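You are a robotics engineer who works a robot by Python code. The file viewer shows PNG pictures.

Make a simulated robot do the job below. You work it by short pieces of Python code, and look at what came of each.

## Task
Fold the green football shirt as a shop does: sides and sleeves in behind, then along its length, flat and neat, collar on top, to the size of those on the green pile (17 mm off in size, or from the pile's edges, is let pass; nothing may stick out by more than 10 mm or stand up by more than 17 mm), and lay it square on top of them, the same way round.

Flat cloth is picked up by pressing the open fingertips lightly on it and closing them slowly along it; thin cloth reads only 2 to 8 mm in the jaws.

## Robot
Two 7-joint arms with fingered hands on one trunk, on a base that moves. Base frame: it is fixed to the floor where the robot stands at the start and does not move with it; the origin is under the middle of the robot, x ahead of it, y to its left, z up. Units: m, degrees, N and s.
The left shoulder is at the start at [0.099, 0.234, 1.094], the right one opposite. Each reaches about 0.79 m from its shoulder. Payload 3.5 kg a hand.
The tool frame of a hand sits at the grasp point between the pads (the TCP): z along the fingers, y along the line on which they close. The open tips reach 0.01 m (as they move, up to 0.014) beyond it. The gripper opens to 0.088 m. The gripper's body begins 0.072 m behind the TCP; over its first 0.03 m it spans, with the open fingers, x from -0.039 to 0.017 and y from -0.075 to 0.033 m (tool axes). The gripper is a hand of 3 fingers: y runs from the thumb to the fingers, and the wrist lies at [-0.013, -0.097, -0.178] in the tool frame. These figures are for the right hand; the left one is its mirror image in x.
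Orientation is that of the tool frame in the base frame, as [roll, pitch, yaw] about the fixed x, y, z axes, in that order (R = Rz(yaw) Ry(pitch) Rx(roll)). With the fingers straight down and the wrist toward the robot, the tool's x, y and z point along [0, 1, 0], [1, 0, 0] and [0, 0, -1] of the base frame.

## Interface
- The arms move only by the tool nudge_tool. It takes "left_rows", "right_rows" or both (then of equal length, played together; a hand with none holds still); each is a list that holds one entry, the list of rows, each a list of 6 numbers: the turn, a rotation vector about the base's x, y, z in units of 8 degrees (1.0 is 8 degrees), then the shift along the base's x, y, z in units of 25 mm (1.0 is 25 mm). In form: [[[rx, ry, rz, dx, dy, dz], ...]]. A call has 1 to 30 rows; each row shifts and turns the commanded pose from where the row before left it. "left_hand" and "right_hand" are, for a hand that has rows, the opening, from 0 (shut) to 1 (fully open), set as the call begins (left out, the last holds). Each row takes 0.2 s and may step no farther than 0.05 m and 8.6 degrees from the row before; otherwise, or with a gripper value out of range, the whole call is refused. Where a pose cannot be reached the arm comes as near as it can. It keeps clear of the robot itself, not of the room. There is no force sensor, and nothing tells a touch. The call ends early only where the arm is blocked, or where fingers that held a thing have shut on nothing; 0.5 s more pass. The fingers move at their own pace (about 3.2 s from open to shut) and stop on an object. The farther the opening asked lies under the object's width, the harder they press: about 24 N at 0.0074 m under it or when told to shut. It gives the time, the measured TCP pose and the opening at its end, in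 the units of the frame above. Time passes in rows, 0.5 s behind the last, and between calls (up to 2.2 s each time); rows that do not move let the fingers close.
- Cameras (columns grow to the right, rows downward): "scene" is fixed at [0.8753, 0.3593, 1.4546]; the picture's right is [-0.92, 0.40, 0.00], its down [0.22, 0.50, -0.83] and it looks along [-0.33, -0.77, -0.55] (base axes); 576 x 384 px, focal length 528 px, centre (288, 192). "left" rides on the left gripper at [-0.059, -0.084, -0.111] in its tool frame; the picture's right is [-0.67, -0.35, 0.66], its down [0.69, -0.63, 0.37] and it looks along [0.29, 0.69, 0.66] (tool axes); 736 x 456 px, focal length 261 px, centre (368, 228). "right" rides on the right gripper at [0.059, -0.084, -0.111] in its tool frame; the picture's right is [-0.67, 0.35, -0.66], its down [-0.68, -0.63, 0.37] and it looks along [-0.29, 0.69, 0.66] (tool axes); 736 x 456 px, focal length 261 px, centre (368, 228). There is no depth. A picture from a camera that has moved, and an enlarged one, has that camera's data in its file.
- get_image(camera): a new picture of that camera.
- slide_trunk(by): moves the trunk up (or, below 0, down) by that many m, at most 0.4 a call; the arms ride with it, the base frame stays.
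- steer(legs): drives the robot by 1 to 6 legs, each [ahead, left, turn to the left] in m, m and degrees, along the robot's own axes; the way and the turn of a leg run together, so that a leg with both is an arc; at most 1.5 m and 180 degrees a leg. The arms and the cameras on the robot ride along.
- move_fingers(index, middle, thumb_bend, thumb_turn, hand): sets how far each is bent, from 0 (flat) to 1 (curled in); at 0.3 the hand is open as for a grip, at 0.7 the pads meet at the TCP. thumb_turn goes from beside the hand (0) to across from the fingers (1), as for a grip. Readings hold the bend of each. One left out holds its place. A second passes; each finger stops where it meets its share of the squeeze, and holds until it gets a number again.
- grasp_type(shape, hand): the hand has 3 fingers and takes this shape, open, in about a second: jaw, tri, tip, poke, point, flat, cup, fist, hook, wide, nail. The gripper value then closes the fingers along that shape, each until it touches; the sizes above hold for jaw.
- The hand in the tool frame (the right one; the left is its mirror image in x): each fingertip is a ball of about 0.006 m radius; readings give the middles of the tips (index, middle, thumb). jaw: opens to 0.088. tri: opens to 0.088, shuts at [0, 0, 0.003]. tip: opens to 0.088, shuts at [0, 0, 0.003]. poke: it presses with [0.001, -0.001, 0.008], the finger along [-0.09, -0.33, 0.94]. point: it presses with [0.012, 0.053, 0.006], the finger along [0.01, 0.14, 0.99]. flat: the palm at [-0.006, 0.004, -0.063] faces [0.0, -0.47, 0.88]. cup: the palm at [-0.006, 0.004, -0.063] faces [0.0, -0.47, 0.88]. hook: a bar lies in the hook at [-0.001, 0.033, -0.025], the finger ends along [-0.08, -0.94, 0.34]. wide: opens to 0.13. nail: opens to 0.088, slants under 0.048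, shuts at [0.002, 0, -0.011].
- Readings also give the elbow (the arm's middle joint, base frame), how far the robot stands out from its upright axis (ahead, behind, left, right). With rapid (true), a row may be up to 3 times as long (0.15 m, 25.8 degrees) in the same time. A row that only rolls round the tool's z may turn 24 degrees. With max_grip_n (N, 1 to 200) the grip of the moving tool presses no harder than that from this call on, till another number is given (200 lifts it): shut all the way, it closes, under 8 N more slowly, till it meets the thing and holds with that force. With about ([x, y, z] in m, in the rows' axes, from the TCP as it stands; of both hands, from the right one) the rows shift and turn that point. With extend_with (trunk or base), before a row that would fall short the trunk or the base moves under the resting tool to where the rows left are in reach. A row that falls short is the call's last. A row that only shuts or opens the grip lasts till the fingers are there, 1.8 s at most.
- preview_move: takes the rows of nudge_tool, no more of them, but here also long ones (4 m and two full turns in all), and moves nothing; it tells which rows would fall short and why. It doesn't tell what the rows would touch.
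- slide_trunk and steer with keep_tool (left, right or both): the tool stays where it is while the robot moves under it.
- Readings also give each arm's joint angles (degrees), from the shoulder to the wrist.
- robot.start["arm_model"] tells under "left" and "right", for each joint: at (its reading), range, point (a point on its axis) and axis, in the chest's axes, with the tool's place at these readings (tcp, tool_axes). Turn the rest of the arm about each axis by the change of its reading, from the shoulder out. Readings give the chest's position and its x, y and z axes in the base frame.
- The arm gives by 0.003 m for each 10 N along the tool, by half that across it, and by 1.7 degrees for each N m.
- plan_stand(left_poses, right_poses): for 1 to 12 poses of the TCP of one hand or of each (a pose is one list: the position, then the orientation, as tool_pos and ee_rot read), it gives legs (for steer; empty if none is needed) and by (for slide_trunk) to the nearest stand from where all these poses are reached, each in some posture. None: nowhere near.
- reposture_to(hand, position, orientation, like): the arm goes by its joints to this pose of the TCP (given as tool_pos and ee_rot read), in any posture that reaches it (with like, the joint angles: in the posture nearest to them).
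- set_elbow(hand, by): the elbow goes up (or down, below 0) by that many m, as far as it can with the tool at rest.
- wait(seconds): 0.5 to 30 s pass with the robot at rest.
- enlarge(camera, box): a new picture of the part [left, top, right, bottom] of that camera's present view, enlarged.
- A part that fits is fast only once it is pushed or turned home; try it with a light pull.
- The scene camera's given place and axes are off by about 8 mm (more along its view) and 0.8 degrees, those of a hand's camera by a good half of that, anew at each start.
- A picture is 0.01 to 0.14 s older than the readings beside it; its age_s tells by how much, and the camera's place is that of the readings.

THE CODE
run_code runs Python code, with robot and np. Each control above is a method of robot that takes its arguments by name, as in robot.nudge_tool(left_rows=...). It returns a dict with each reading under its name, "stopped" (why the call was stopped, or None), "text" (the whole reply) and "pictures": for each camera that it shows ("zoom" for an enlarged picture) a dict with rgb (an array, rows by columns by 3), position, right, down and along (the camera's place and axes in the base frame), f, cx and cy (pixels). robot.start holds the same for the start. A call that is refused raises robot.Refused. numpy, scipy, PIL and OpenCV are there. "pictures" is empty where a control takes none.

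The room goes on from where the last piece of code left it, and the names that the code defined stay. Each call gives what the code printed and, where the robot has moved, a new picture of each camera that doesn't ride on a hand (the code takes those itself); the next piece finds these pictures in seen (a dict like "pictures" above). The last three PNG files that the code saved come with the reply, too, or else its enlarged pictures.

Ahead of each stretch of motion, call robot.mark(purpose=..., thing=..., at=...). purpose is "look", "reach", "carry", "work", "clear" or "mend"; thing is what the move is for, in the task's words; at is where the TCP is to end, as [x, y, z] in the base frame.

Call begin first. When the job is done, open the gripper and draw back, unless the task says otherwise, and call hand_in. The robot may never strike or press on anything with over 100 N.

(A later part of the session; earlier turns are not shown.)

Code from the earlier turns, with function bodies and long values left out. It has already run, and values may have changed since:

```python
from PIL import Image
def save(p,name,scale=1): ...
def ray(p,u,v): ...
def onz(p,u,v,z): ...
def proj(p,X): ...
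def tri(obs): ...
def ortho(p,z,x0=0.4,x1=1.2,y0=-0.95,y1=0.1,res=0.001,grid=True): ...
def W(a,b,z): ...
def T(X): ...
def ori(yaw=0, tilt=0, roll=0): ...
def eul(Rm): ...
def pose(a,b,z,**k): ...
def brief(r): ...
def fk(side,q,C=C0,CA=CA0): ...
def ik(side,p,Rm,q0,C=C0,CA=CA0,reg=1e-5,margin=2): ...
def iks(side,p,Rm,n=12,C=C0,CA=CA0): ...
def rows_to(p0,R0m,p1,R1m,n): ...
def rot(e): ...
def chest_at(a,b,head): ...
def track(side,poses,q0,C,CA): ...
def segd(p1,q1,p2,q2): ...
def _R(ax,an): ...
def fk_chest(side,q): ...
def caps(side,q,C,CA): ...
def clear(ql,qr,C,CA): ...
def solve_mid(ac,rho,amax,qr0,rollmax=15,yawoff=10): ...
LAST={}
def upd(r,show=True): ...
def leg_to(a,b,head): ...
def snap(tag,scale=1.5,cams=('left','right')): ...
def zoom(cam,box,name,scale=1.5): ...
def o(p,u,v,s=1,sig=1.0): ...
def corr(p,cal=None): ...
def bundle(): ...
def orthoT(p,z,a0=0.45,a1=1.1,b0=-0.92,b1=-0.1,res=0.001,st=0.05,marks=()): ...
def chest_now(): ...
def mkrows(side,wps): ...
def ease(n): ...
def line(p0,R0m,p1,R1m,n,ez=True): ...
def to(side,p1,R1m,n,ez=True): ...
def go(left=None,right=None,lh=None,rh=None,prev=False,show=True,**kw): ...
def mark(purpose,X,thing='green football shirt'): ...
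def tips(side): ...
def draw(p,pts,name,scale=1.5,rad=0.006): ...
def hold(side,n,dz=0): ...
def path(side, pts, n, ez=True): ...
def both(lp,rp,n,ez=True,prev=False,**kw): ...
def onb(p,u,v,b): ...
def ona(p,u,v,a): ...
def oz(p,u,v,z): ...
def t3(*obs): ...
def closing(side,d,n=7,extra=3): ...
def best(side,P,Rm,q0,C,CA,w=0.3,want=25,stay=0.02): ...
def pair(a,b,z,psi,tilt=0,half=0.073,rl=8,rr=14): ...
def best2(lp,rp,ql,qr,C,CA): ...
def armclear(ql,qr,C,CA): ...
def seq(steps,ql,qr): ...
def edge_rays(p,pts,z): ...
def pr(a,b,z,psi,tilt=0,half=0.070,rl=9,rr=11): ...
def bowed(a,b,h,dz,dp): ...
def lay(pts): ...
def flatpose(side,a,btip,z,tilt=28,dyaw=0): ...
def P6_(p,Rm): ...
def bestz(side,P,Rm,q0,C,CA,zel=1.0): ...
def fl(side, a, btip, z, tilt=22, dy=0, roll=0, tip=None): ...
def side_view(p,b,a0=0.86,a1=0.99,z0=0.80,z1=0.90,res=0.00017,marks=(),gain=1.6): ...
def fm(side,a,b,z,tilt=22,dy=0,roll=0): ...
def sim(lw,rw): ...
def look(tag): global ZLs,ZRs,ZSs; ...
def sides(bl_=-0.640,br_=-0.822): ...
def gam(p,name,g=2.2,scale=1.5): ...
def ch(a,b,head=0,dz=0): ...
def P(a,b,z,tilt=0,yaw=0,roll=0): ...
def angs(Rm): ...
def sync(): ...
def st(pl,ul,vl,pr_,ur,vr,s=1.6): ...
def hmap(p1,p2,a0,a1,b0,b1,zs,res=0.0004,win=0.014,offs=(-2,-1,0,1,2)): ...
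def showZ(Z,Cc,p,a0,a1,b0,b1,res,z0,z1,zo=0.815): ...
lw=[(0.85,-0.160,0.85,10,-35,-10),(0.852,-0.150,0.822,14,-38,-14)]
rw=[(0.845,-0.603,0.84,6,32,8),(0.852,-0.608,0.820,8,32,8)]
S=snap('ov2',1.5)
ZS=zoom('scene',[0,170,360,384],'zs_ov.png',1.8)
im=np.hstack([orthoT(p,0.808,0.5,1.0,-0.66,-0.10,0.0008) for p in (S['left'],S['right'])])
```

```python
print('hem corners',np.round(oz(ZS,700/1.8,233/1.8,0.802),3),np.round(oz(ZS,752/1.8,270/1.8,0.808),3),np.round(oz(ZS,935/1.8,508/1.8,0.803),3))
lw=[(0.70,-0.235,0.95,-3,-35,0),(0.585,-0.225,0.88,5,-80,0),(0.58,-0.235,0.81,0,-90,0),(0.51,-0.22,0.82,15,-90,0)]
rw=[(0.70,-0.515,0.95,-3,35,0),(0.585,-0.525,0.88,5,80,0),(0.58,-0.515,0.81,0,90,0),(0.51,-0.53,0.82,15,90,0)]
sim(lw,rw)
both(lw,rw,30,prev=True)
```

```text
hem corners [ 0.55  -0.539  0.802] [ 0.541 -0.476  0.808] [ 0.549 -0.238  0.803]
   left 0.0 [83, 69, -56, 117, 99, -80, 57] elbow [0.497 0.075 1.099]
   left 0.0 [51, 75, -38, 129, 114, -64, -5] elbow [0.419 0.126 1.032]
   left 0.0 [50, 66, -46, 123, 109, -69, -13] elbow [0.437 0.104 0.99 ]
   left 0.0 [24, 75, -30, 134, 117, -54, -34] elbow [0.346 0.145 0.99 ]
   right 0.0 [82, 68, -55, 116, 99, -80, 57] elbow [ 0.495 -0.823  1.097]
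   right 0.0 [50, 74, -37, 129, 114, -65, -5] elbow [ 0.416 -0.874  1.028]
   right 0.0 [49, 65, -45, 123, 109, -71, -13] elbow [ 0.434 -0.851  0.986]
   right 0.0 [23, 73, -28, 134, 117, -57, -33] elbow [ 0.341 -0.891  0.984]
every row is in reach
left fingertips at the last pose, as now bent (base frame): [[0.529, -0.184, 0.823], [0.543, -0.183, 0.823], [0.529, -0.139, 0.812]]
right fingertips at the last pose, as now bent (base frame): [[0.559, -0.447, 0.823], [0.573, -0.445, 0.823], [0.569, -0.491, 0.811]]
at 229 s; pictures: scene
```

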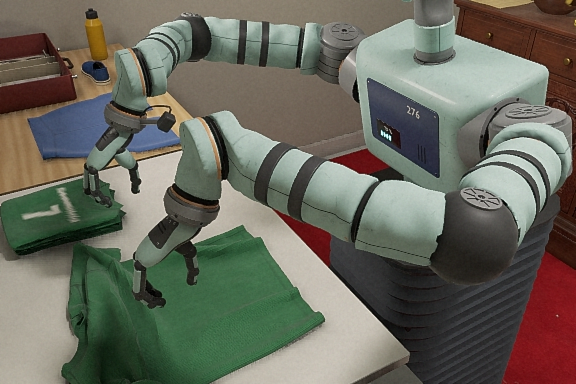

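```python
lw=[(0.70,-0.24,0.95,-3,-35,0),(0.575,-0.235,0.875,0,-88,0)]
rw=[(0.70,-0.515,0.95,-3,35,0),(0.575,-0.530,0.875,0,88,0)]
mark('mend',W(0.57,-0.525,0.81))
both(lw,rw,15,lh=0.5,rh=0.5)
print(LAST['left_elbow'],LAST['right_elbow'])
S=snap('hem',1.5)
ZS=zoom('scene',[200,210,360,350],'zs_hem.png',1.8)
```

```text
t 232.4 stopped None base [0.2227, -0.3474, 6.7]
  left tcp(abz) [ 0.5746 -0.2348  0.8746] [-179.9, 0.0, 9.0] w 0.0429 q [60.6, 74.2, -48.7, 129.0, 115.8, -66.9, -6.6]
     tips [[-0.0047, 0.0273, 0.0029], [0.0106, 0.0273, 0.0028], [-0.0005, -0.0288, 0.0025]] bend [0.51, 0.5, 0.51, 1.0]
  right tcp(abz) [ 0.5754 -0.5299  0.8745] [179.7, -0.2, -175.5] w 0.0432 q [58.1, 76.1, -46.4, 128.0, 119.1, -67.4, -11.1]
     tips [[0.0054, 0.0284, 0.0032], [-0.0095, 0.0284, 0.0032], [-0.0008, -0.0293, 0.0021]] bend [0.5, 0.5, 0.51, 1.0]
   left measured - commanded (mm) [-0.4  0.2 -0.4] deg [0.1 0.  0.5]
   right measured - commanded (mm) [ 0.4  0.1 -0.5] deg [ 0.3  0.2 -0. ]
[0.427, 0.163, 1.048] [0.526, -0.817, 1.05]
at 232 s; pictures: scene, left_hem.png, right_hem.png, zs_hem.png
```

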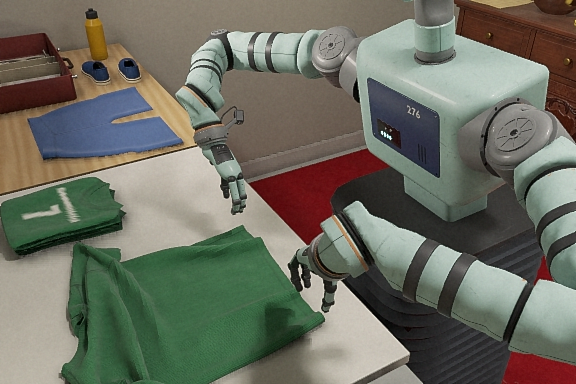

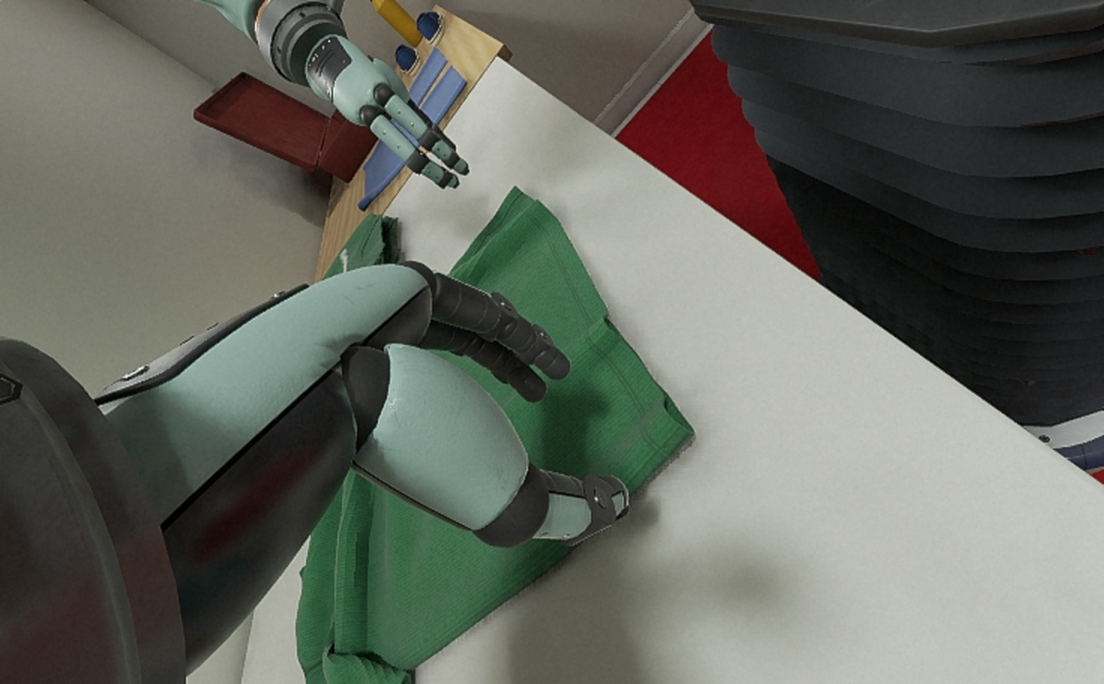

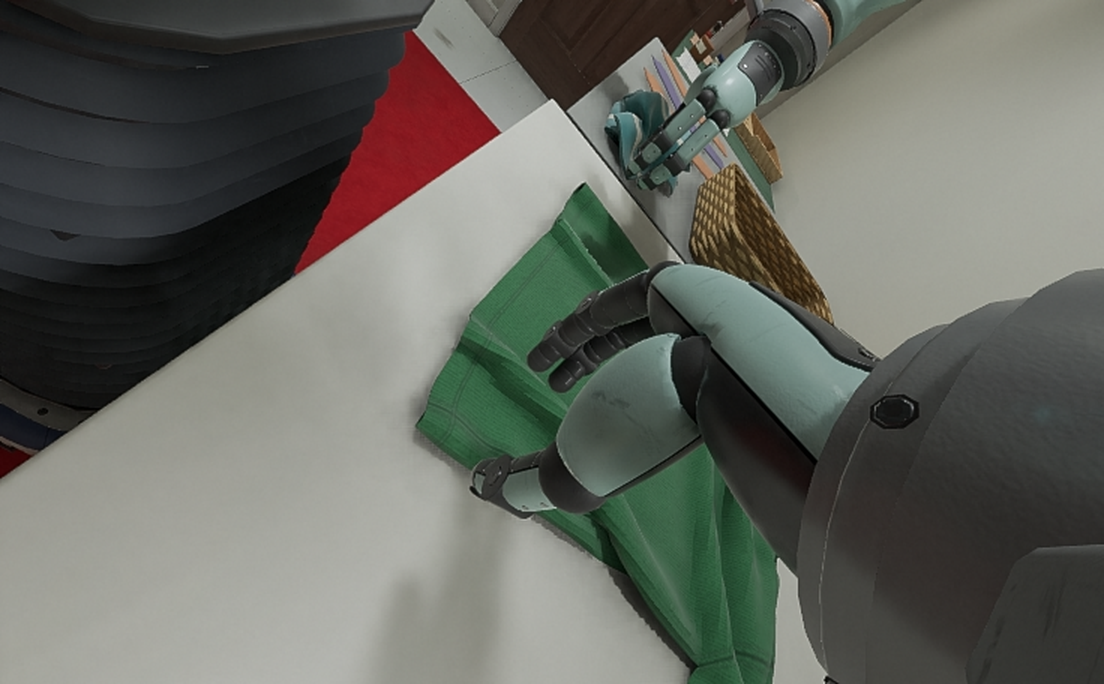

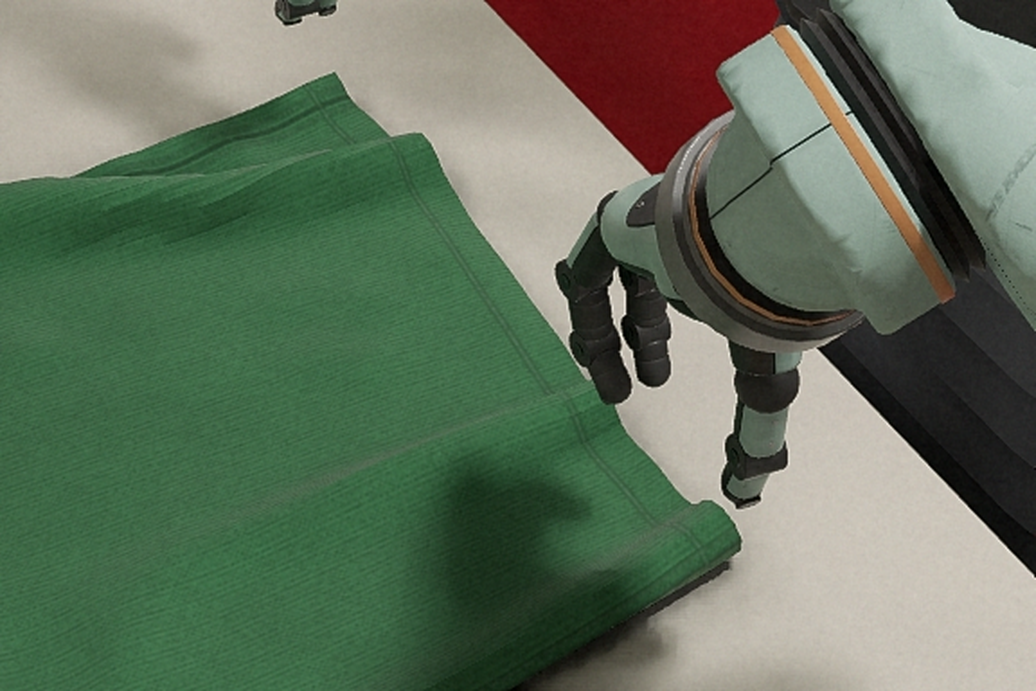

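```python
ZL2=zoom('left',[370,220,500,340],'zl2.png',1.3); ZR2=zoom('right',[255,200,385,330],'zr2.png',1.3)
im=np.hstack([orthoT(ZL2,0.806,0.52,0.64,-0.31,-0.19,0.0003,0.01),orthoT(ZR2,0.803,0.52,0.64,-0.57,-0.45,0.0003,0.01)])
Image.fromarray(im).save('o.png')
```

```text
at 232 s; pictures: zl2.png, zr2.png, o.png
```

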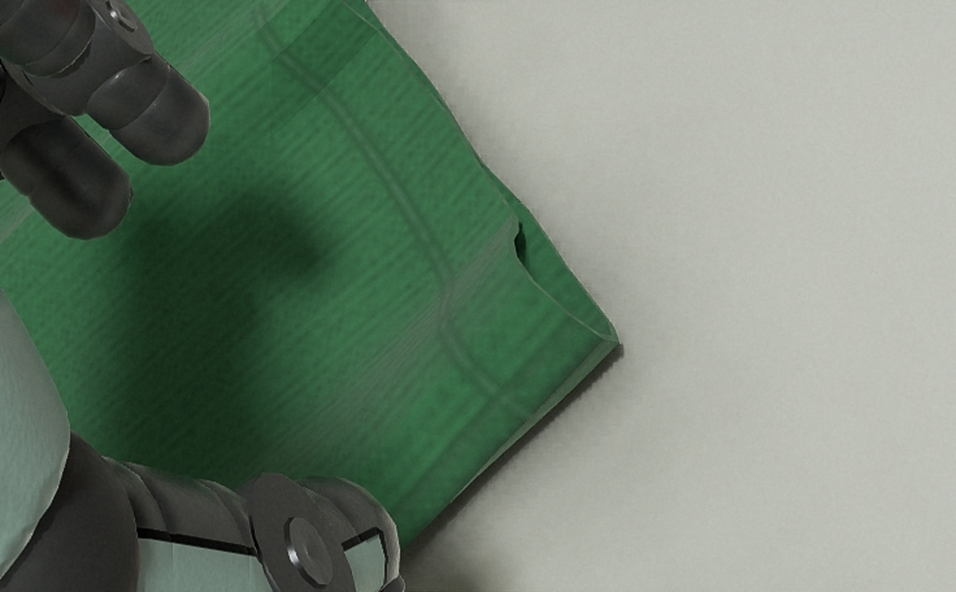

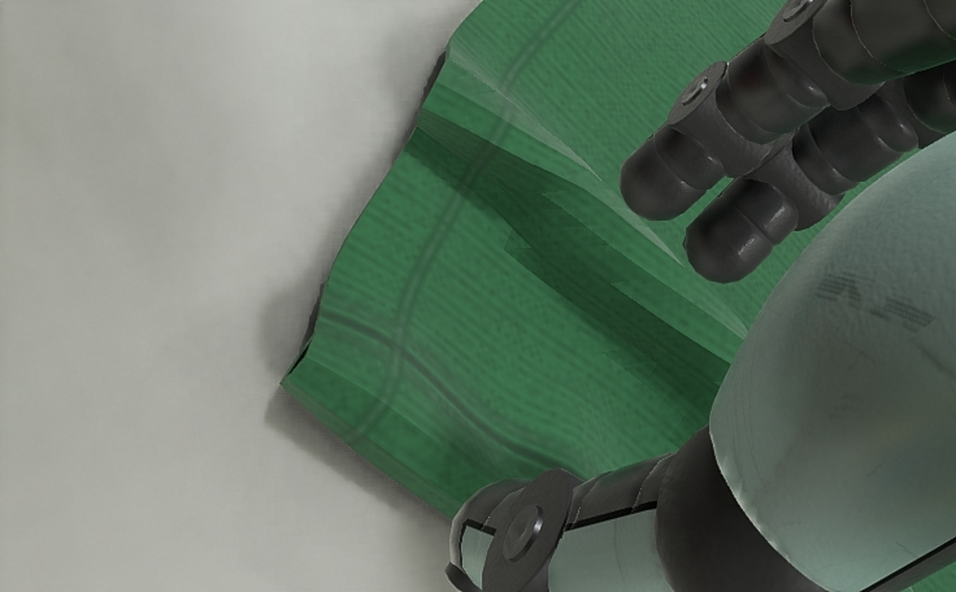

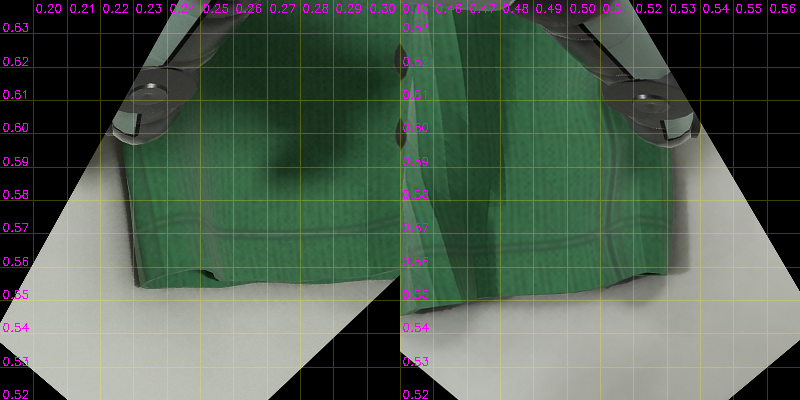

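```python
pl=(0.571,-0.238); prr=(0.571,-0.518)
both([(pl[0],pl[1],0.83,0,-90,0),(pl[0],pl[1],0.8108,0,-90,0)],[(prr[0],prr[1],0.83,0,90,0),(prr[0],prr[1],0.8108,0,90,0)],7,lh=0.36,rh=0.36,show=False)
for s in ['left','right']: print(s,[np.round(T(t),4) for t in tips(s)])
go(left=hold('left',8),right=hold('right',8),lh=0,rh=0,show=False)
mark('mend',W(0.562,-0.535,0.85))
both([(0.57,-0.237,0.825,4,-90,0),(0.562,-0.230,0.85,12,-90,0)],[(0.57,-0.52,0.825,4,90,0),(0.562,-0.535,0.85,12,90,0)],6)
S=snap('hem2',1.5)
ZS=zoom('scene',[0,170,360,384],'zs_ov.png',1.8)
```

```text
left [array([ 0.5663, -0.2602,  0.8088]), array([ 0.58  , -0.2599,  0.8087]), array([ 0.5699, -0.2163,  0.8087])]
right [array([ 0.5661, -0.4976,  0.8088]), array([ 0.58  , -0.496 ,  0.8082]), array([ 0.5712, -0.5414,  0.8085])]
t 239.3 stopped None base [0.2227, -0.3474, 6.7]
  left tcp(abz) [ 0.562  -0.2299  0.8495] [168.1, 0.1, 6.6] w 0.0 q [45.0, 75.9, -41.8, 127.5, 121.6, -55.7, -29.2]
     tips [[-0.0071, 0.003, 0.0048], [0.0052, 0.0044, 0.0047], [0.0016, -0.0077, 0.0038]] bend [0.69, 0.7, 0.7, 1.0]
  right tcp(abz) [ 0.562  -0.5354  0.8501] [167.9, -0.2, -173.6] w 0.0 q [42.2, 77.5, -39.2, 126.5, 125.7, -57.1, -33.2]
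     tips [[0.0061, 0.0028, 0.0033], [-0.0109, 0.001, 0.0048], [-0.0011, -0.0047, 0.0039]] bend [0.68, 0.71, 0.32, 1.0]
   left measured - commanded (mm) [-0.   0.1 -0.5] deg [0.1 0.1 0.1]
   right measured - commanded (mm) [ 0.  -0.4  0.1] deg [ 0.1  0.2 -0.1]
at 239 s; pictures: scene, left_hem2.png, right_hem2.png, zs_ov.png
```

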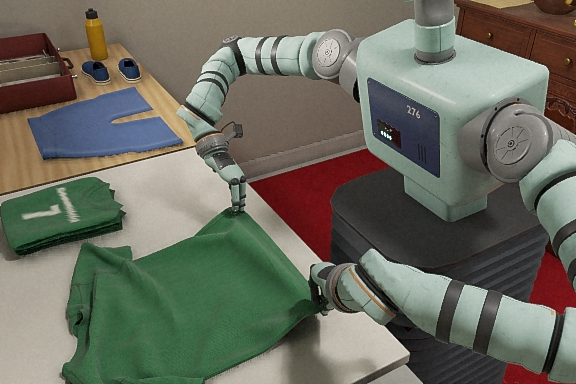

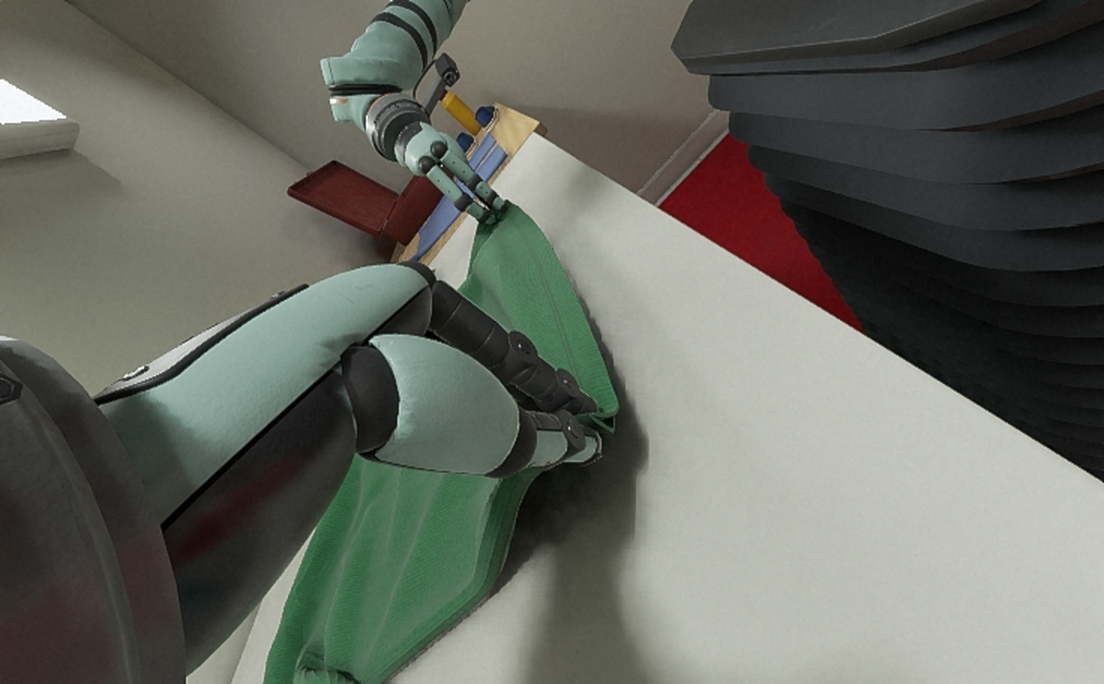

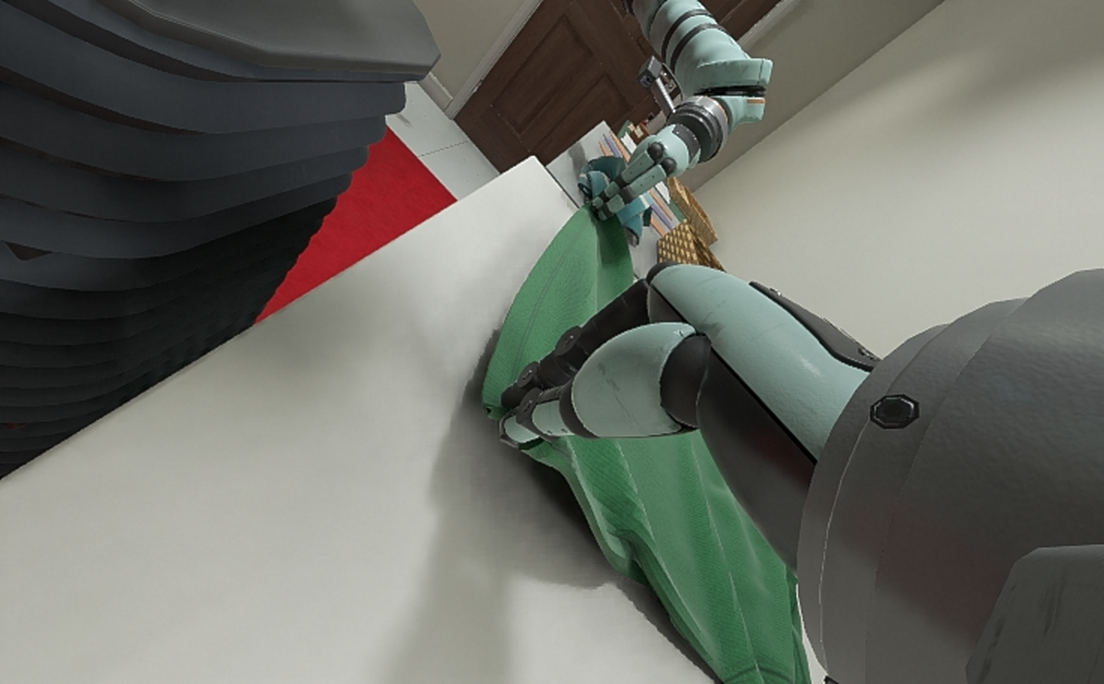

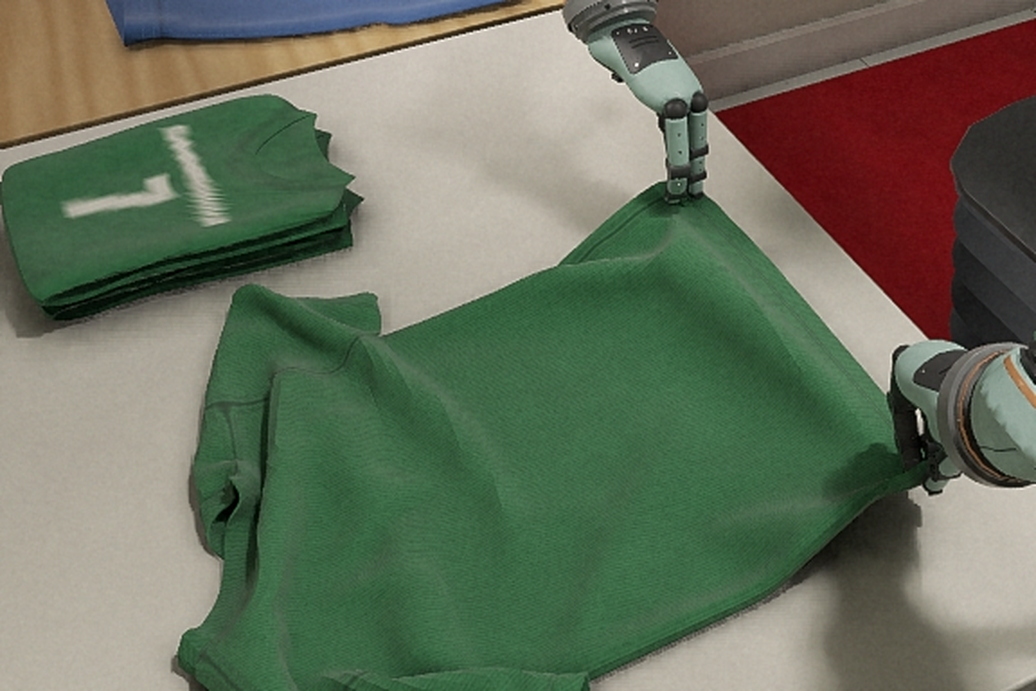

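```python
mark('mend',W(0.503,-0.541,0.815))
lw=[(0.53,-0.227,0.845,14,-88,0),(0.503,-0.226,0.816,16,-88,0)]; rw=[(0.53,-0.539,0.845,14,88,0),(0.503,-0.541,0.816,16,88,0)]
r=both(lw,rw,8,prev=True)
if 'every row is in reach' in r['text']:
    both(lw,rw,8); print(LAST['left_elbow'],LAST['right_elbow'])
    S=snap('hem3',1.5)
    ZS=zoom('scene',[20,170,380,384],'zs_ov.png',1.8)
```

```text
every row is in reach
left fingertips at the last pose, as now bent (base frame): [[0.52, -0.172, 0.812], [0.531, -0.172, 0.812], [0.525, -0.162, 0.809]]
right fingertips at the last pose, as now bent (base frame): [[0.555, -0.477, 0.812], [0.572, -0.478, 0.811], [0.563, -0.484, 0.81]]
t 241.4 stopped None base [0.2227, -0.3474, 6.7]
  left tcp(abz) [ 0.503  -0.2264  0.816 ] [164.1, 0.2, 8.6] w 0.0 q [29.1, 80.0, -39.5, 136.0, 113.6, -42.8, -36.4]
     tips [[-0.0071, 0.003, 0.0048], [0.0052, 0.0044, 0.0047], [0.0016, -0.0077, 0.0038]] bend [0.69, 0.7, 0.7, 1.0]
  right tcp(abz) [ 0.5035 -0.5407  0.8153] [163.8, -0.4, -175.4] w 0.0 q [25.0, 81.7, -35.5, 134.4, 120.5, -44.4, -43.4]
     tips [[0.0061, 0.0028, 0.0033], [-0.0109, 0.001, 0.0048], [-0.0011, -0.0047, 0.0039]] bend [0.69, 0.71, 0.32, 1.0]
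   left measured - commanded (mm) [ 0.  -0.4  0. ] deg [0.1 0.2 0.1]
   right measured - commanded (mm) [ 0.5  0.3 -0.7] deg [0.2 0.4 0.1]
[0.333, 0.188, 1.017] [0.438, -0.859, 1.023]
at 241 s; pictures: scene, left_hem3.png, right_hem3.png, zs_ov.png
```

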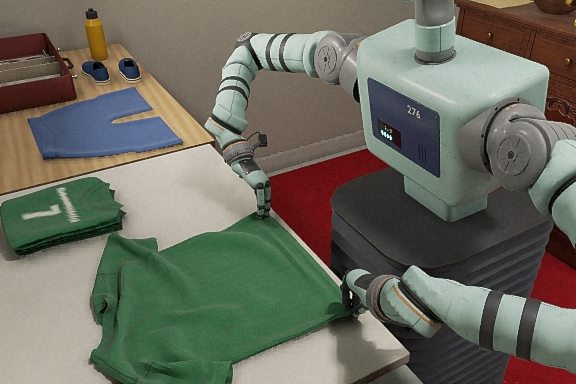

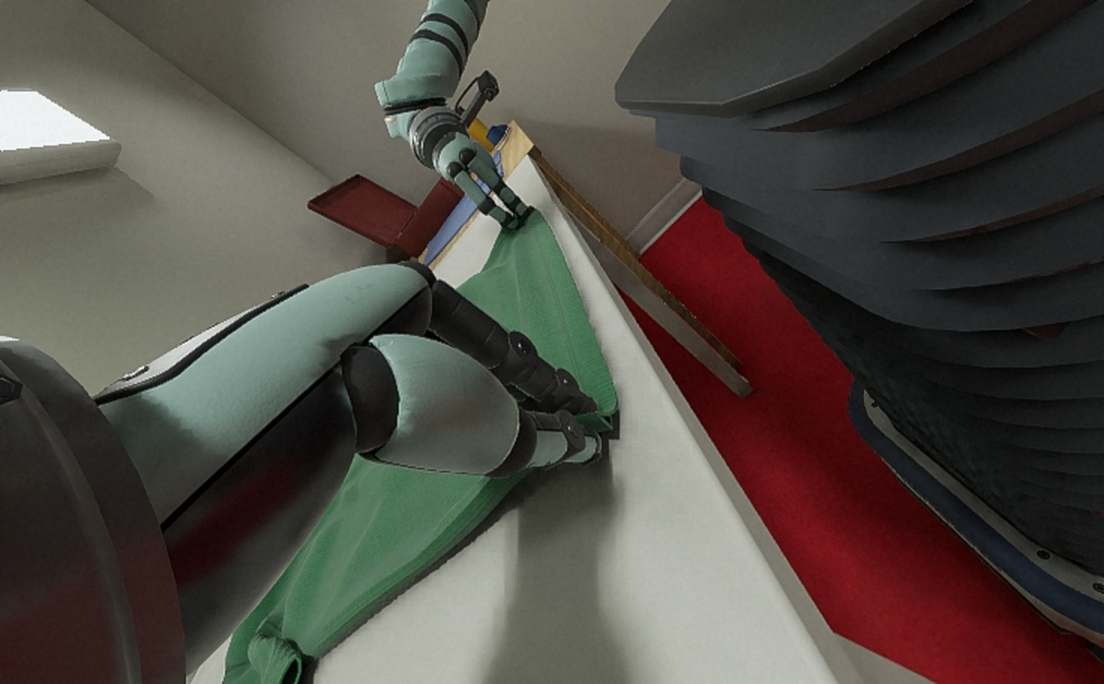

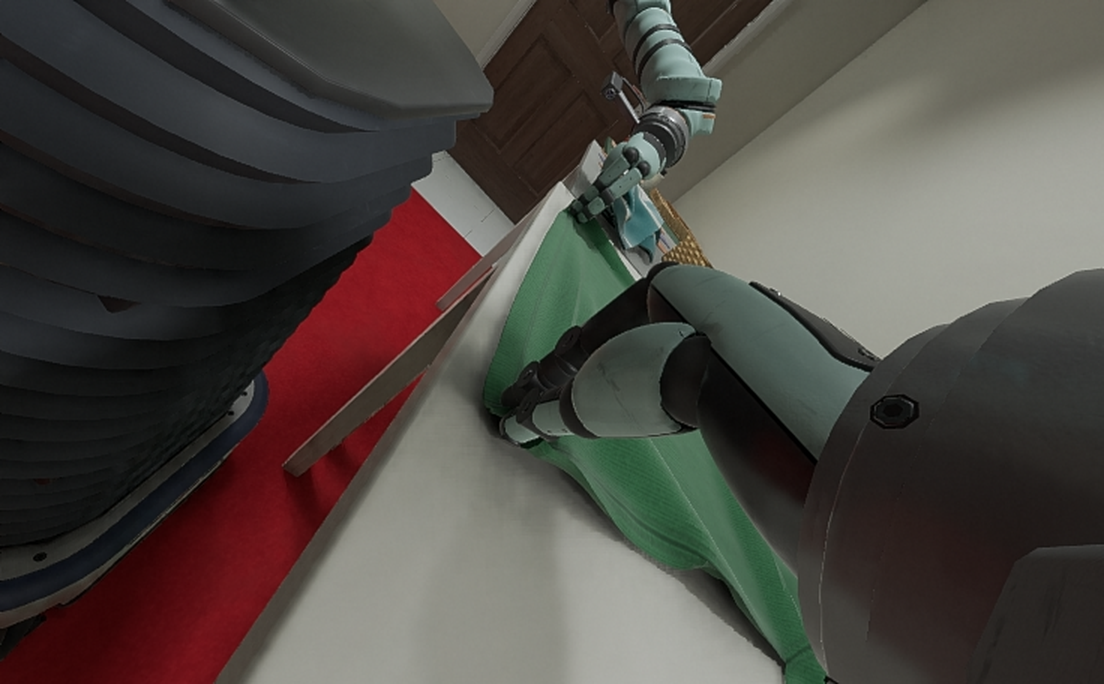

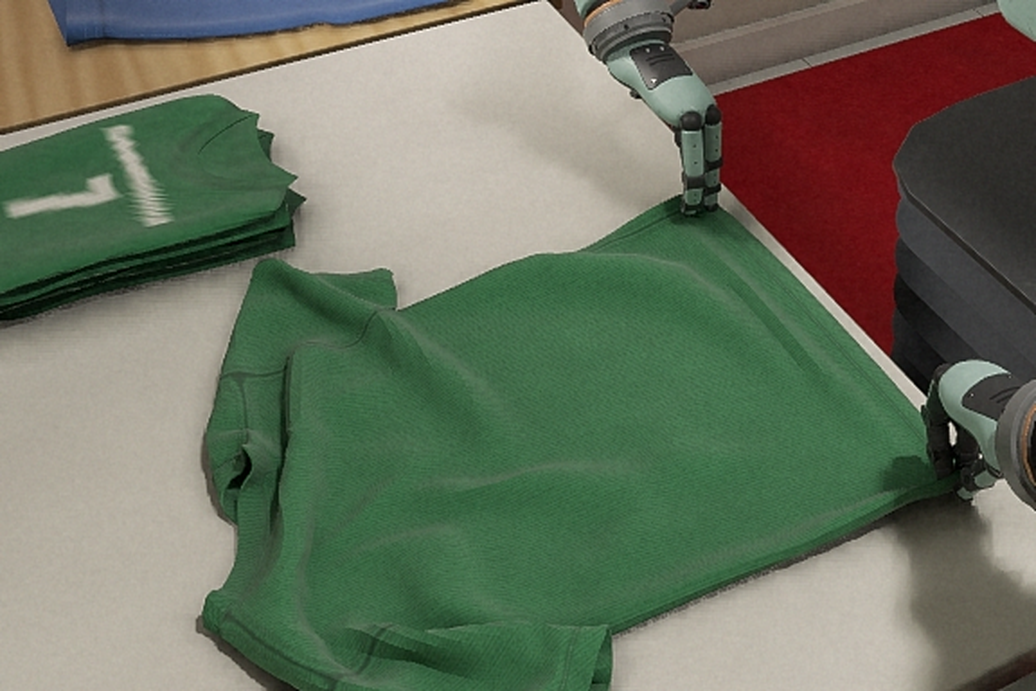

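```python
mark('clear',W(0.51,-0.545,0.86))
both([(0.503,-0.222,0.824,16,-88,0)],[(0.503,-0.545,0.824,16,88,0)],4,lh=0.36,rh=0.36,show=False)
mark('mend',W(0.76,-0.49,0.95))
both([(0.51,-0.22,0.865,12,-85,0),(0.62,-0.24,0.94,0,-45,0),(0.75,-0.275,0.95,-8,0,0)],[(0.51,-0.547,0.865,12,85,0),(0.62,-0.525,0.94,0,45,0),(0.75,-0.49,0.95,-8,0,0)],17)
print(LAST['left_elbow'],LAST['right_elbow'])
S=snap('ov3',1.5)
ZS=zoom('scene',[20,170,380,384],'zs_ov.png',1.8)
```

```text
t 246.6 stopped None base [0.2227, -0.3474, 6.7]
  left tcp(abz) [ 0.7495 -0.2745  0.95  ] [-172.2, 0.1, 96.6] w 0.0326 q [95.1, 53.1, -66.5, 102.5, 98.5, -101.7, 102.2]
     tips [[-0.0049, 0.0217, 0.0032], [0.0105, 0.0213, 0.0031], [-0.0002, -0.0231, 0.0024]] bend [0.55, 0.55, 0.55, 1.0]
  right tcp(abz) [ 0.7504 -0.4902  0.9496] [-172.1, -0.2, 96.6] w 0.0326 q [93.3, 54.9, -64.7, 103.0, 98.3, -101.4, 99.9]
     tips [[0.0052, 0.0214, 0.0026], [-0.0103, 0.0215, 0.0027], [0.0001, -0.023, 0.0024]] bend [0.55, 0.56, 0.55, 1.0]
   left measured - commanded (mm) [-0.5  0.5  0. ] deg [-0.1 -0.2  0.1]
   right measured - commanded (mm) [ 0.4 -0.2 -0.4] deg [ 0.2 -0.1  0.1]
[0.548, 0.059, 1.114] [0.627, -0.691, 1.11]
at 247 s; pictures: scene, left_ov3.png, right_ov3.png, zs_ov.png
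```

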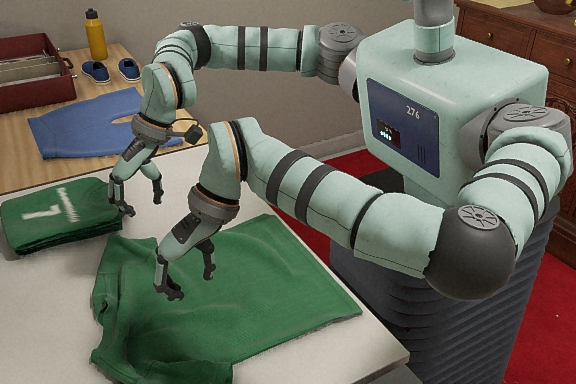

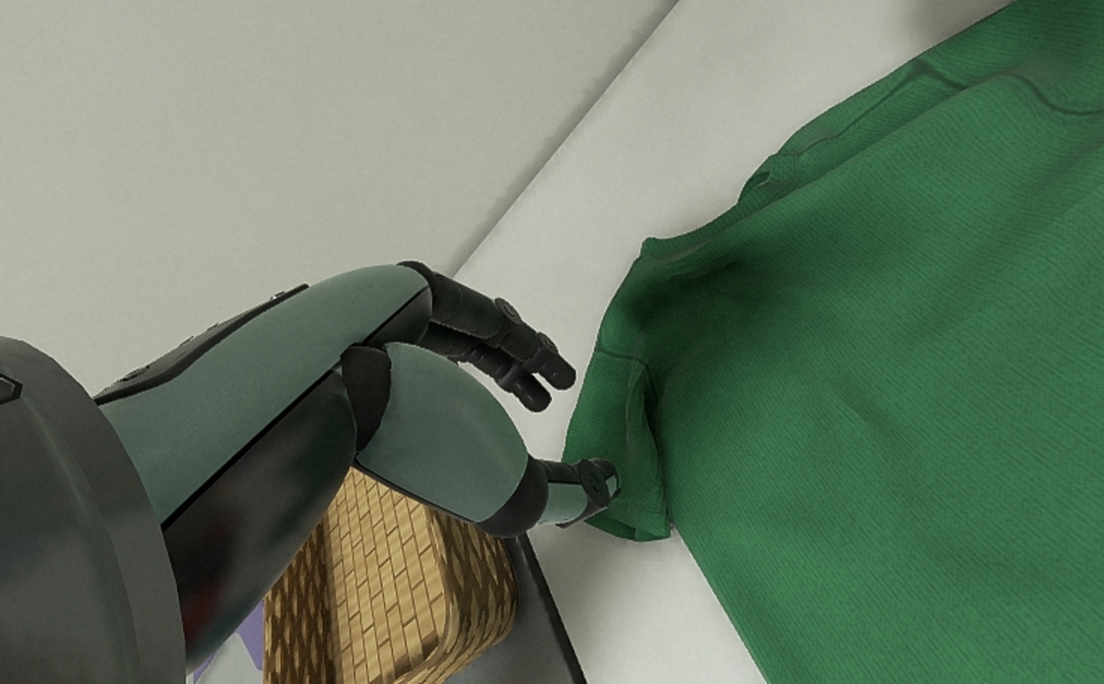

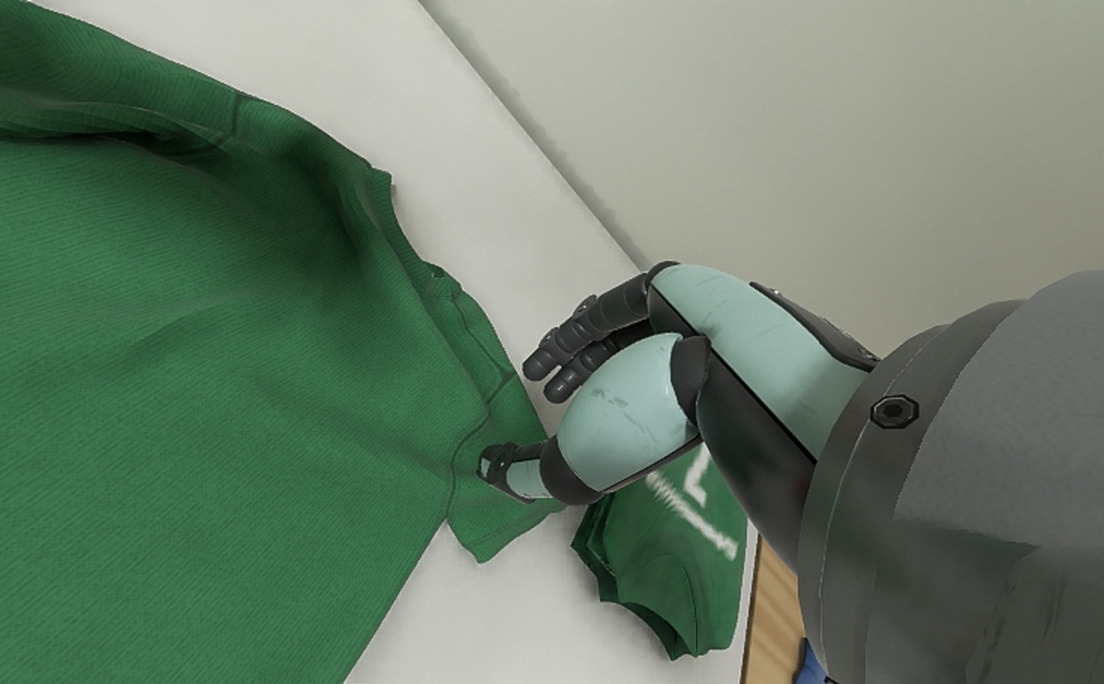

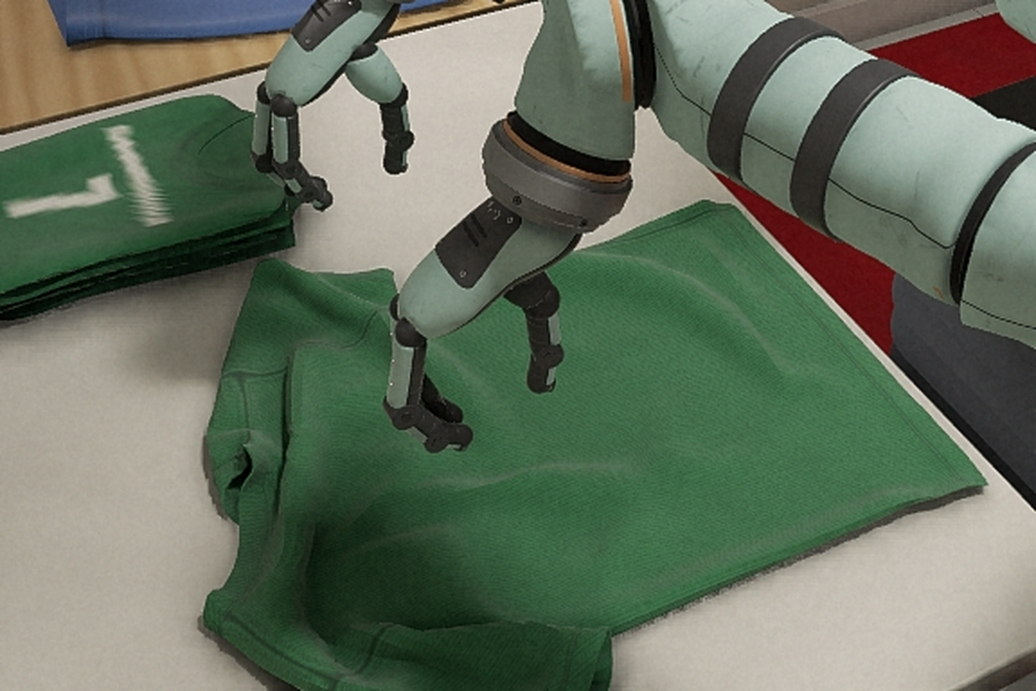

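```python
ZL2=zoom('left',[370,20,660,270],'zl2.png',1.6); ZR2=zoom('right',[140,50,380,300],'zr2.png',1.6)
Z,Cc,_=hmap(ZL2,ZR2,0.78,0.96,-0.55,-0.22,np.arange(0.798,0.84,0.001),res=0.0005,win=0.014,offs=(-1,0,1))
o1=orthoT(ZL2,0.81,0.78,0.96,-0.55,-0.22,0.0005,0.02); o2=orthoT(ZR2,0.81,0.78,0.96,-0.55,-0.22,0.0005,0.02)
Image.fromarray(np.vstack([np.hstack([o1,o2]),showZ(Z,Cc,ZS,0.78,0.96,-0.55,-0.22,0.0005,0.798,0.84,zo=0.81)])).save('o.png')
```

```text
at 247 s; pictures: zl2.png, zr2.png, o.png
```

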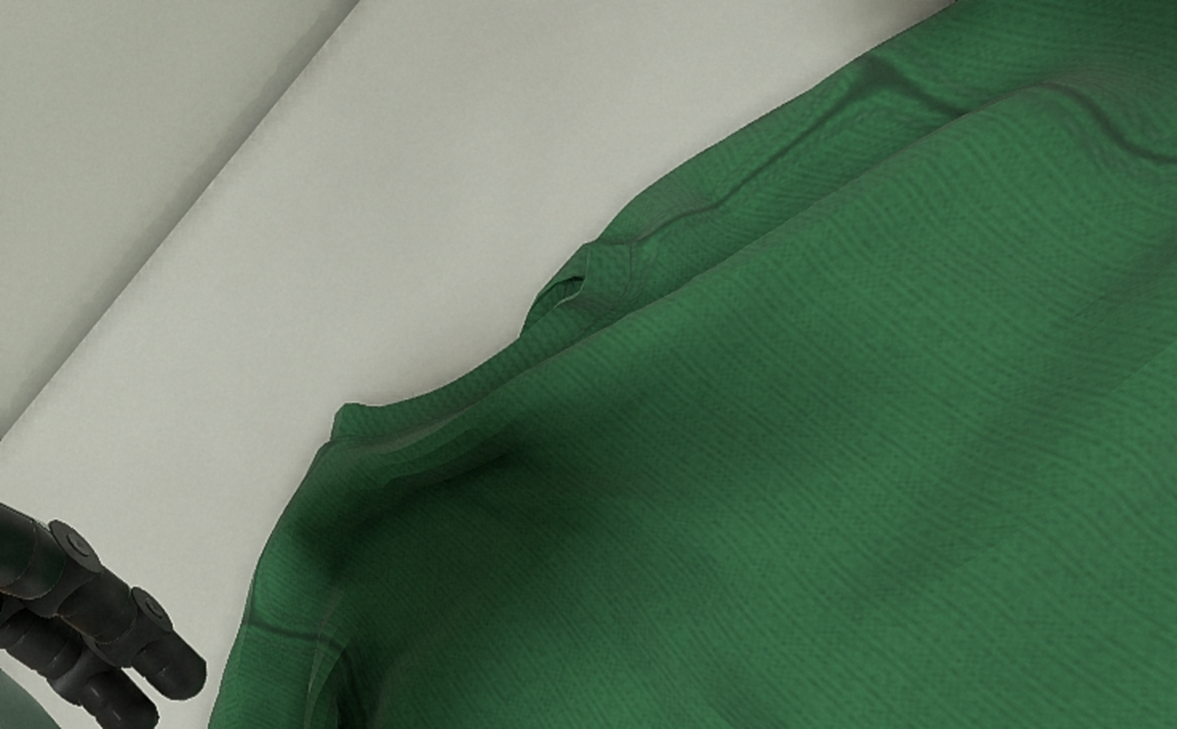

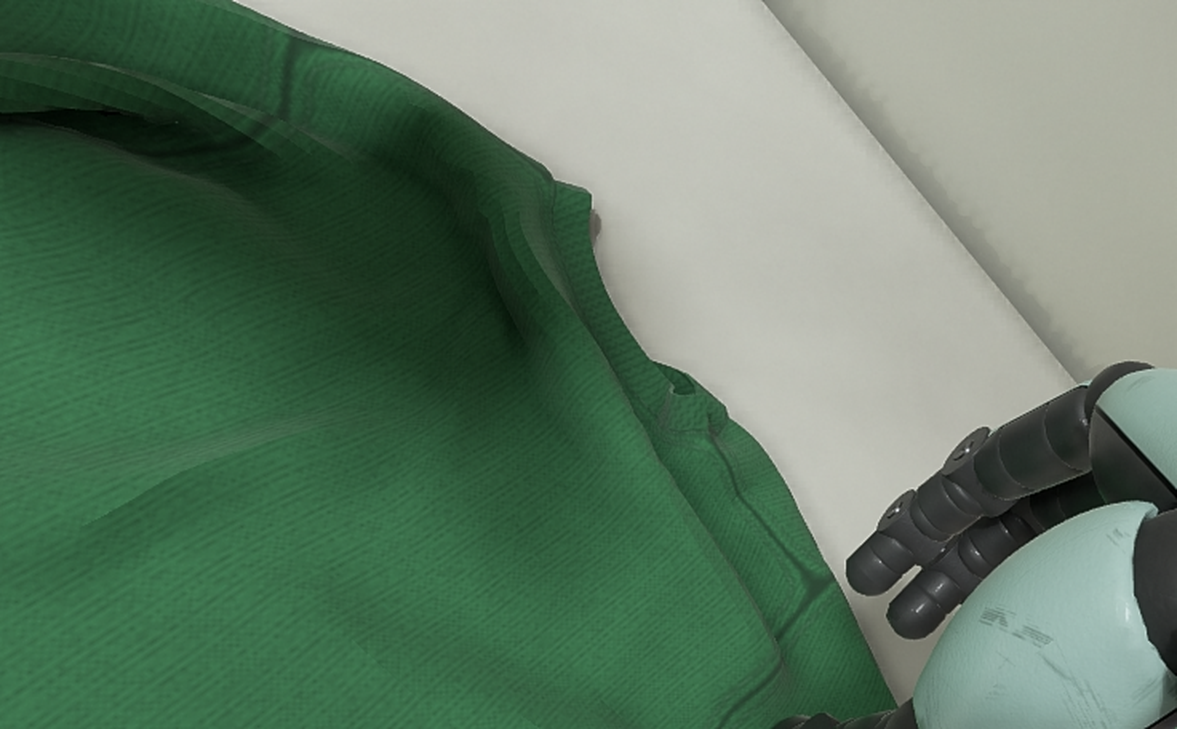

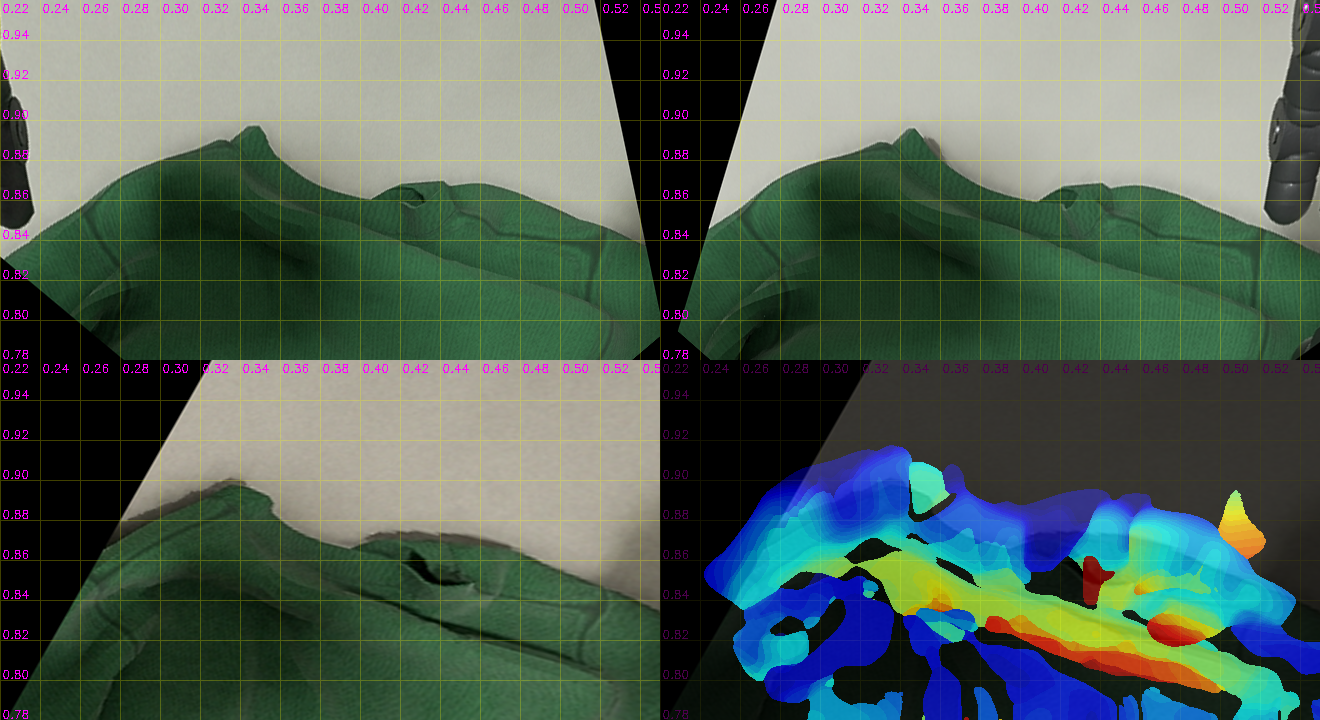

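```python
pl=(0.872,-0.291); prr=(0.846,-0.486)
mark('mend',W(*prr,0.815))
both([(0.85,-0.287,0.89,-4,0,-2),(pl[0],pl[1],0.842,0,8,-2)],[(0.83,-0.487,0.89,-4,0,2),(prr[0],prr[1],0.842,0,-5,2)],8,lh=0.33,rh=0.30)
for s in ['left','right']: print(s,[np.round(T(t),4) for t in tips(s)])
ZL2=zoom('left',[320,200,480,340],'zl2.png',1.3); ZR2=zoom('right',[256,200,416,340],'zr2.png',1.3)
ZS2=zoom('scene',[70,260,190,384],'zs2.png',1.8)
```

```text
t 248.7 stopped None base [0.2227, -0.3474, 6.7]
  left tcp(abz) [ 0.8718 -0.2903  0.8414] [179.9, 2.1, 104.7] w 0.0294 q [86.3, 34.5, -67.8, 69.9, 69.9, -81.4, 91.7]
     tips [[-0.0052, 0.0191, 0.003], [0.0099, 0.0206, 0.0032], [-0.0001, -0.0207, 0.0024]] bend [0.57, 0.57, 0.56, 1.0]
  right tcp(abz) [ 0.847  -0.4864  0.841 ] [180.0, -2.0, 91.7] w 0.024 q [82.3, 41.6, -65.7, 80.9, 69.8, -82.2, 90.6]
     tips [[0.0049, 0.019, 0.0039], [-0.0093, 0.0184, 0.0039], [0.0001, -0.0188, 0.0028]] bend [0.57, 0.57, 0.59, 1.0]
   left measured - commanded (mm) [-0.2  0.7 -0.6] deg [-0.1 -0.1  0.2]
   right measured - commanded (mm) [ 1.  -0.4 -1. ] deg [ 0.  -0.   0.2]
left [array([ 0.8915, -0.2928,  0.8386]), array([ 0.8908, -0.2776,  0.8379]), array([ 0.8514, -0.2934,  0.839 ])]
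right [array([ 0.8663, -0.483 ,  0.8373]), array([ 0.8646, -0.4971,  0.8368]), array([ 0.8283, -0.4846,  0.8382])]
at 249 s; pictures: scene, zl2.png, zr2.png, zs2.png
```

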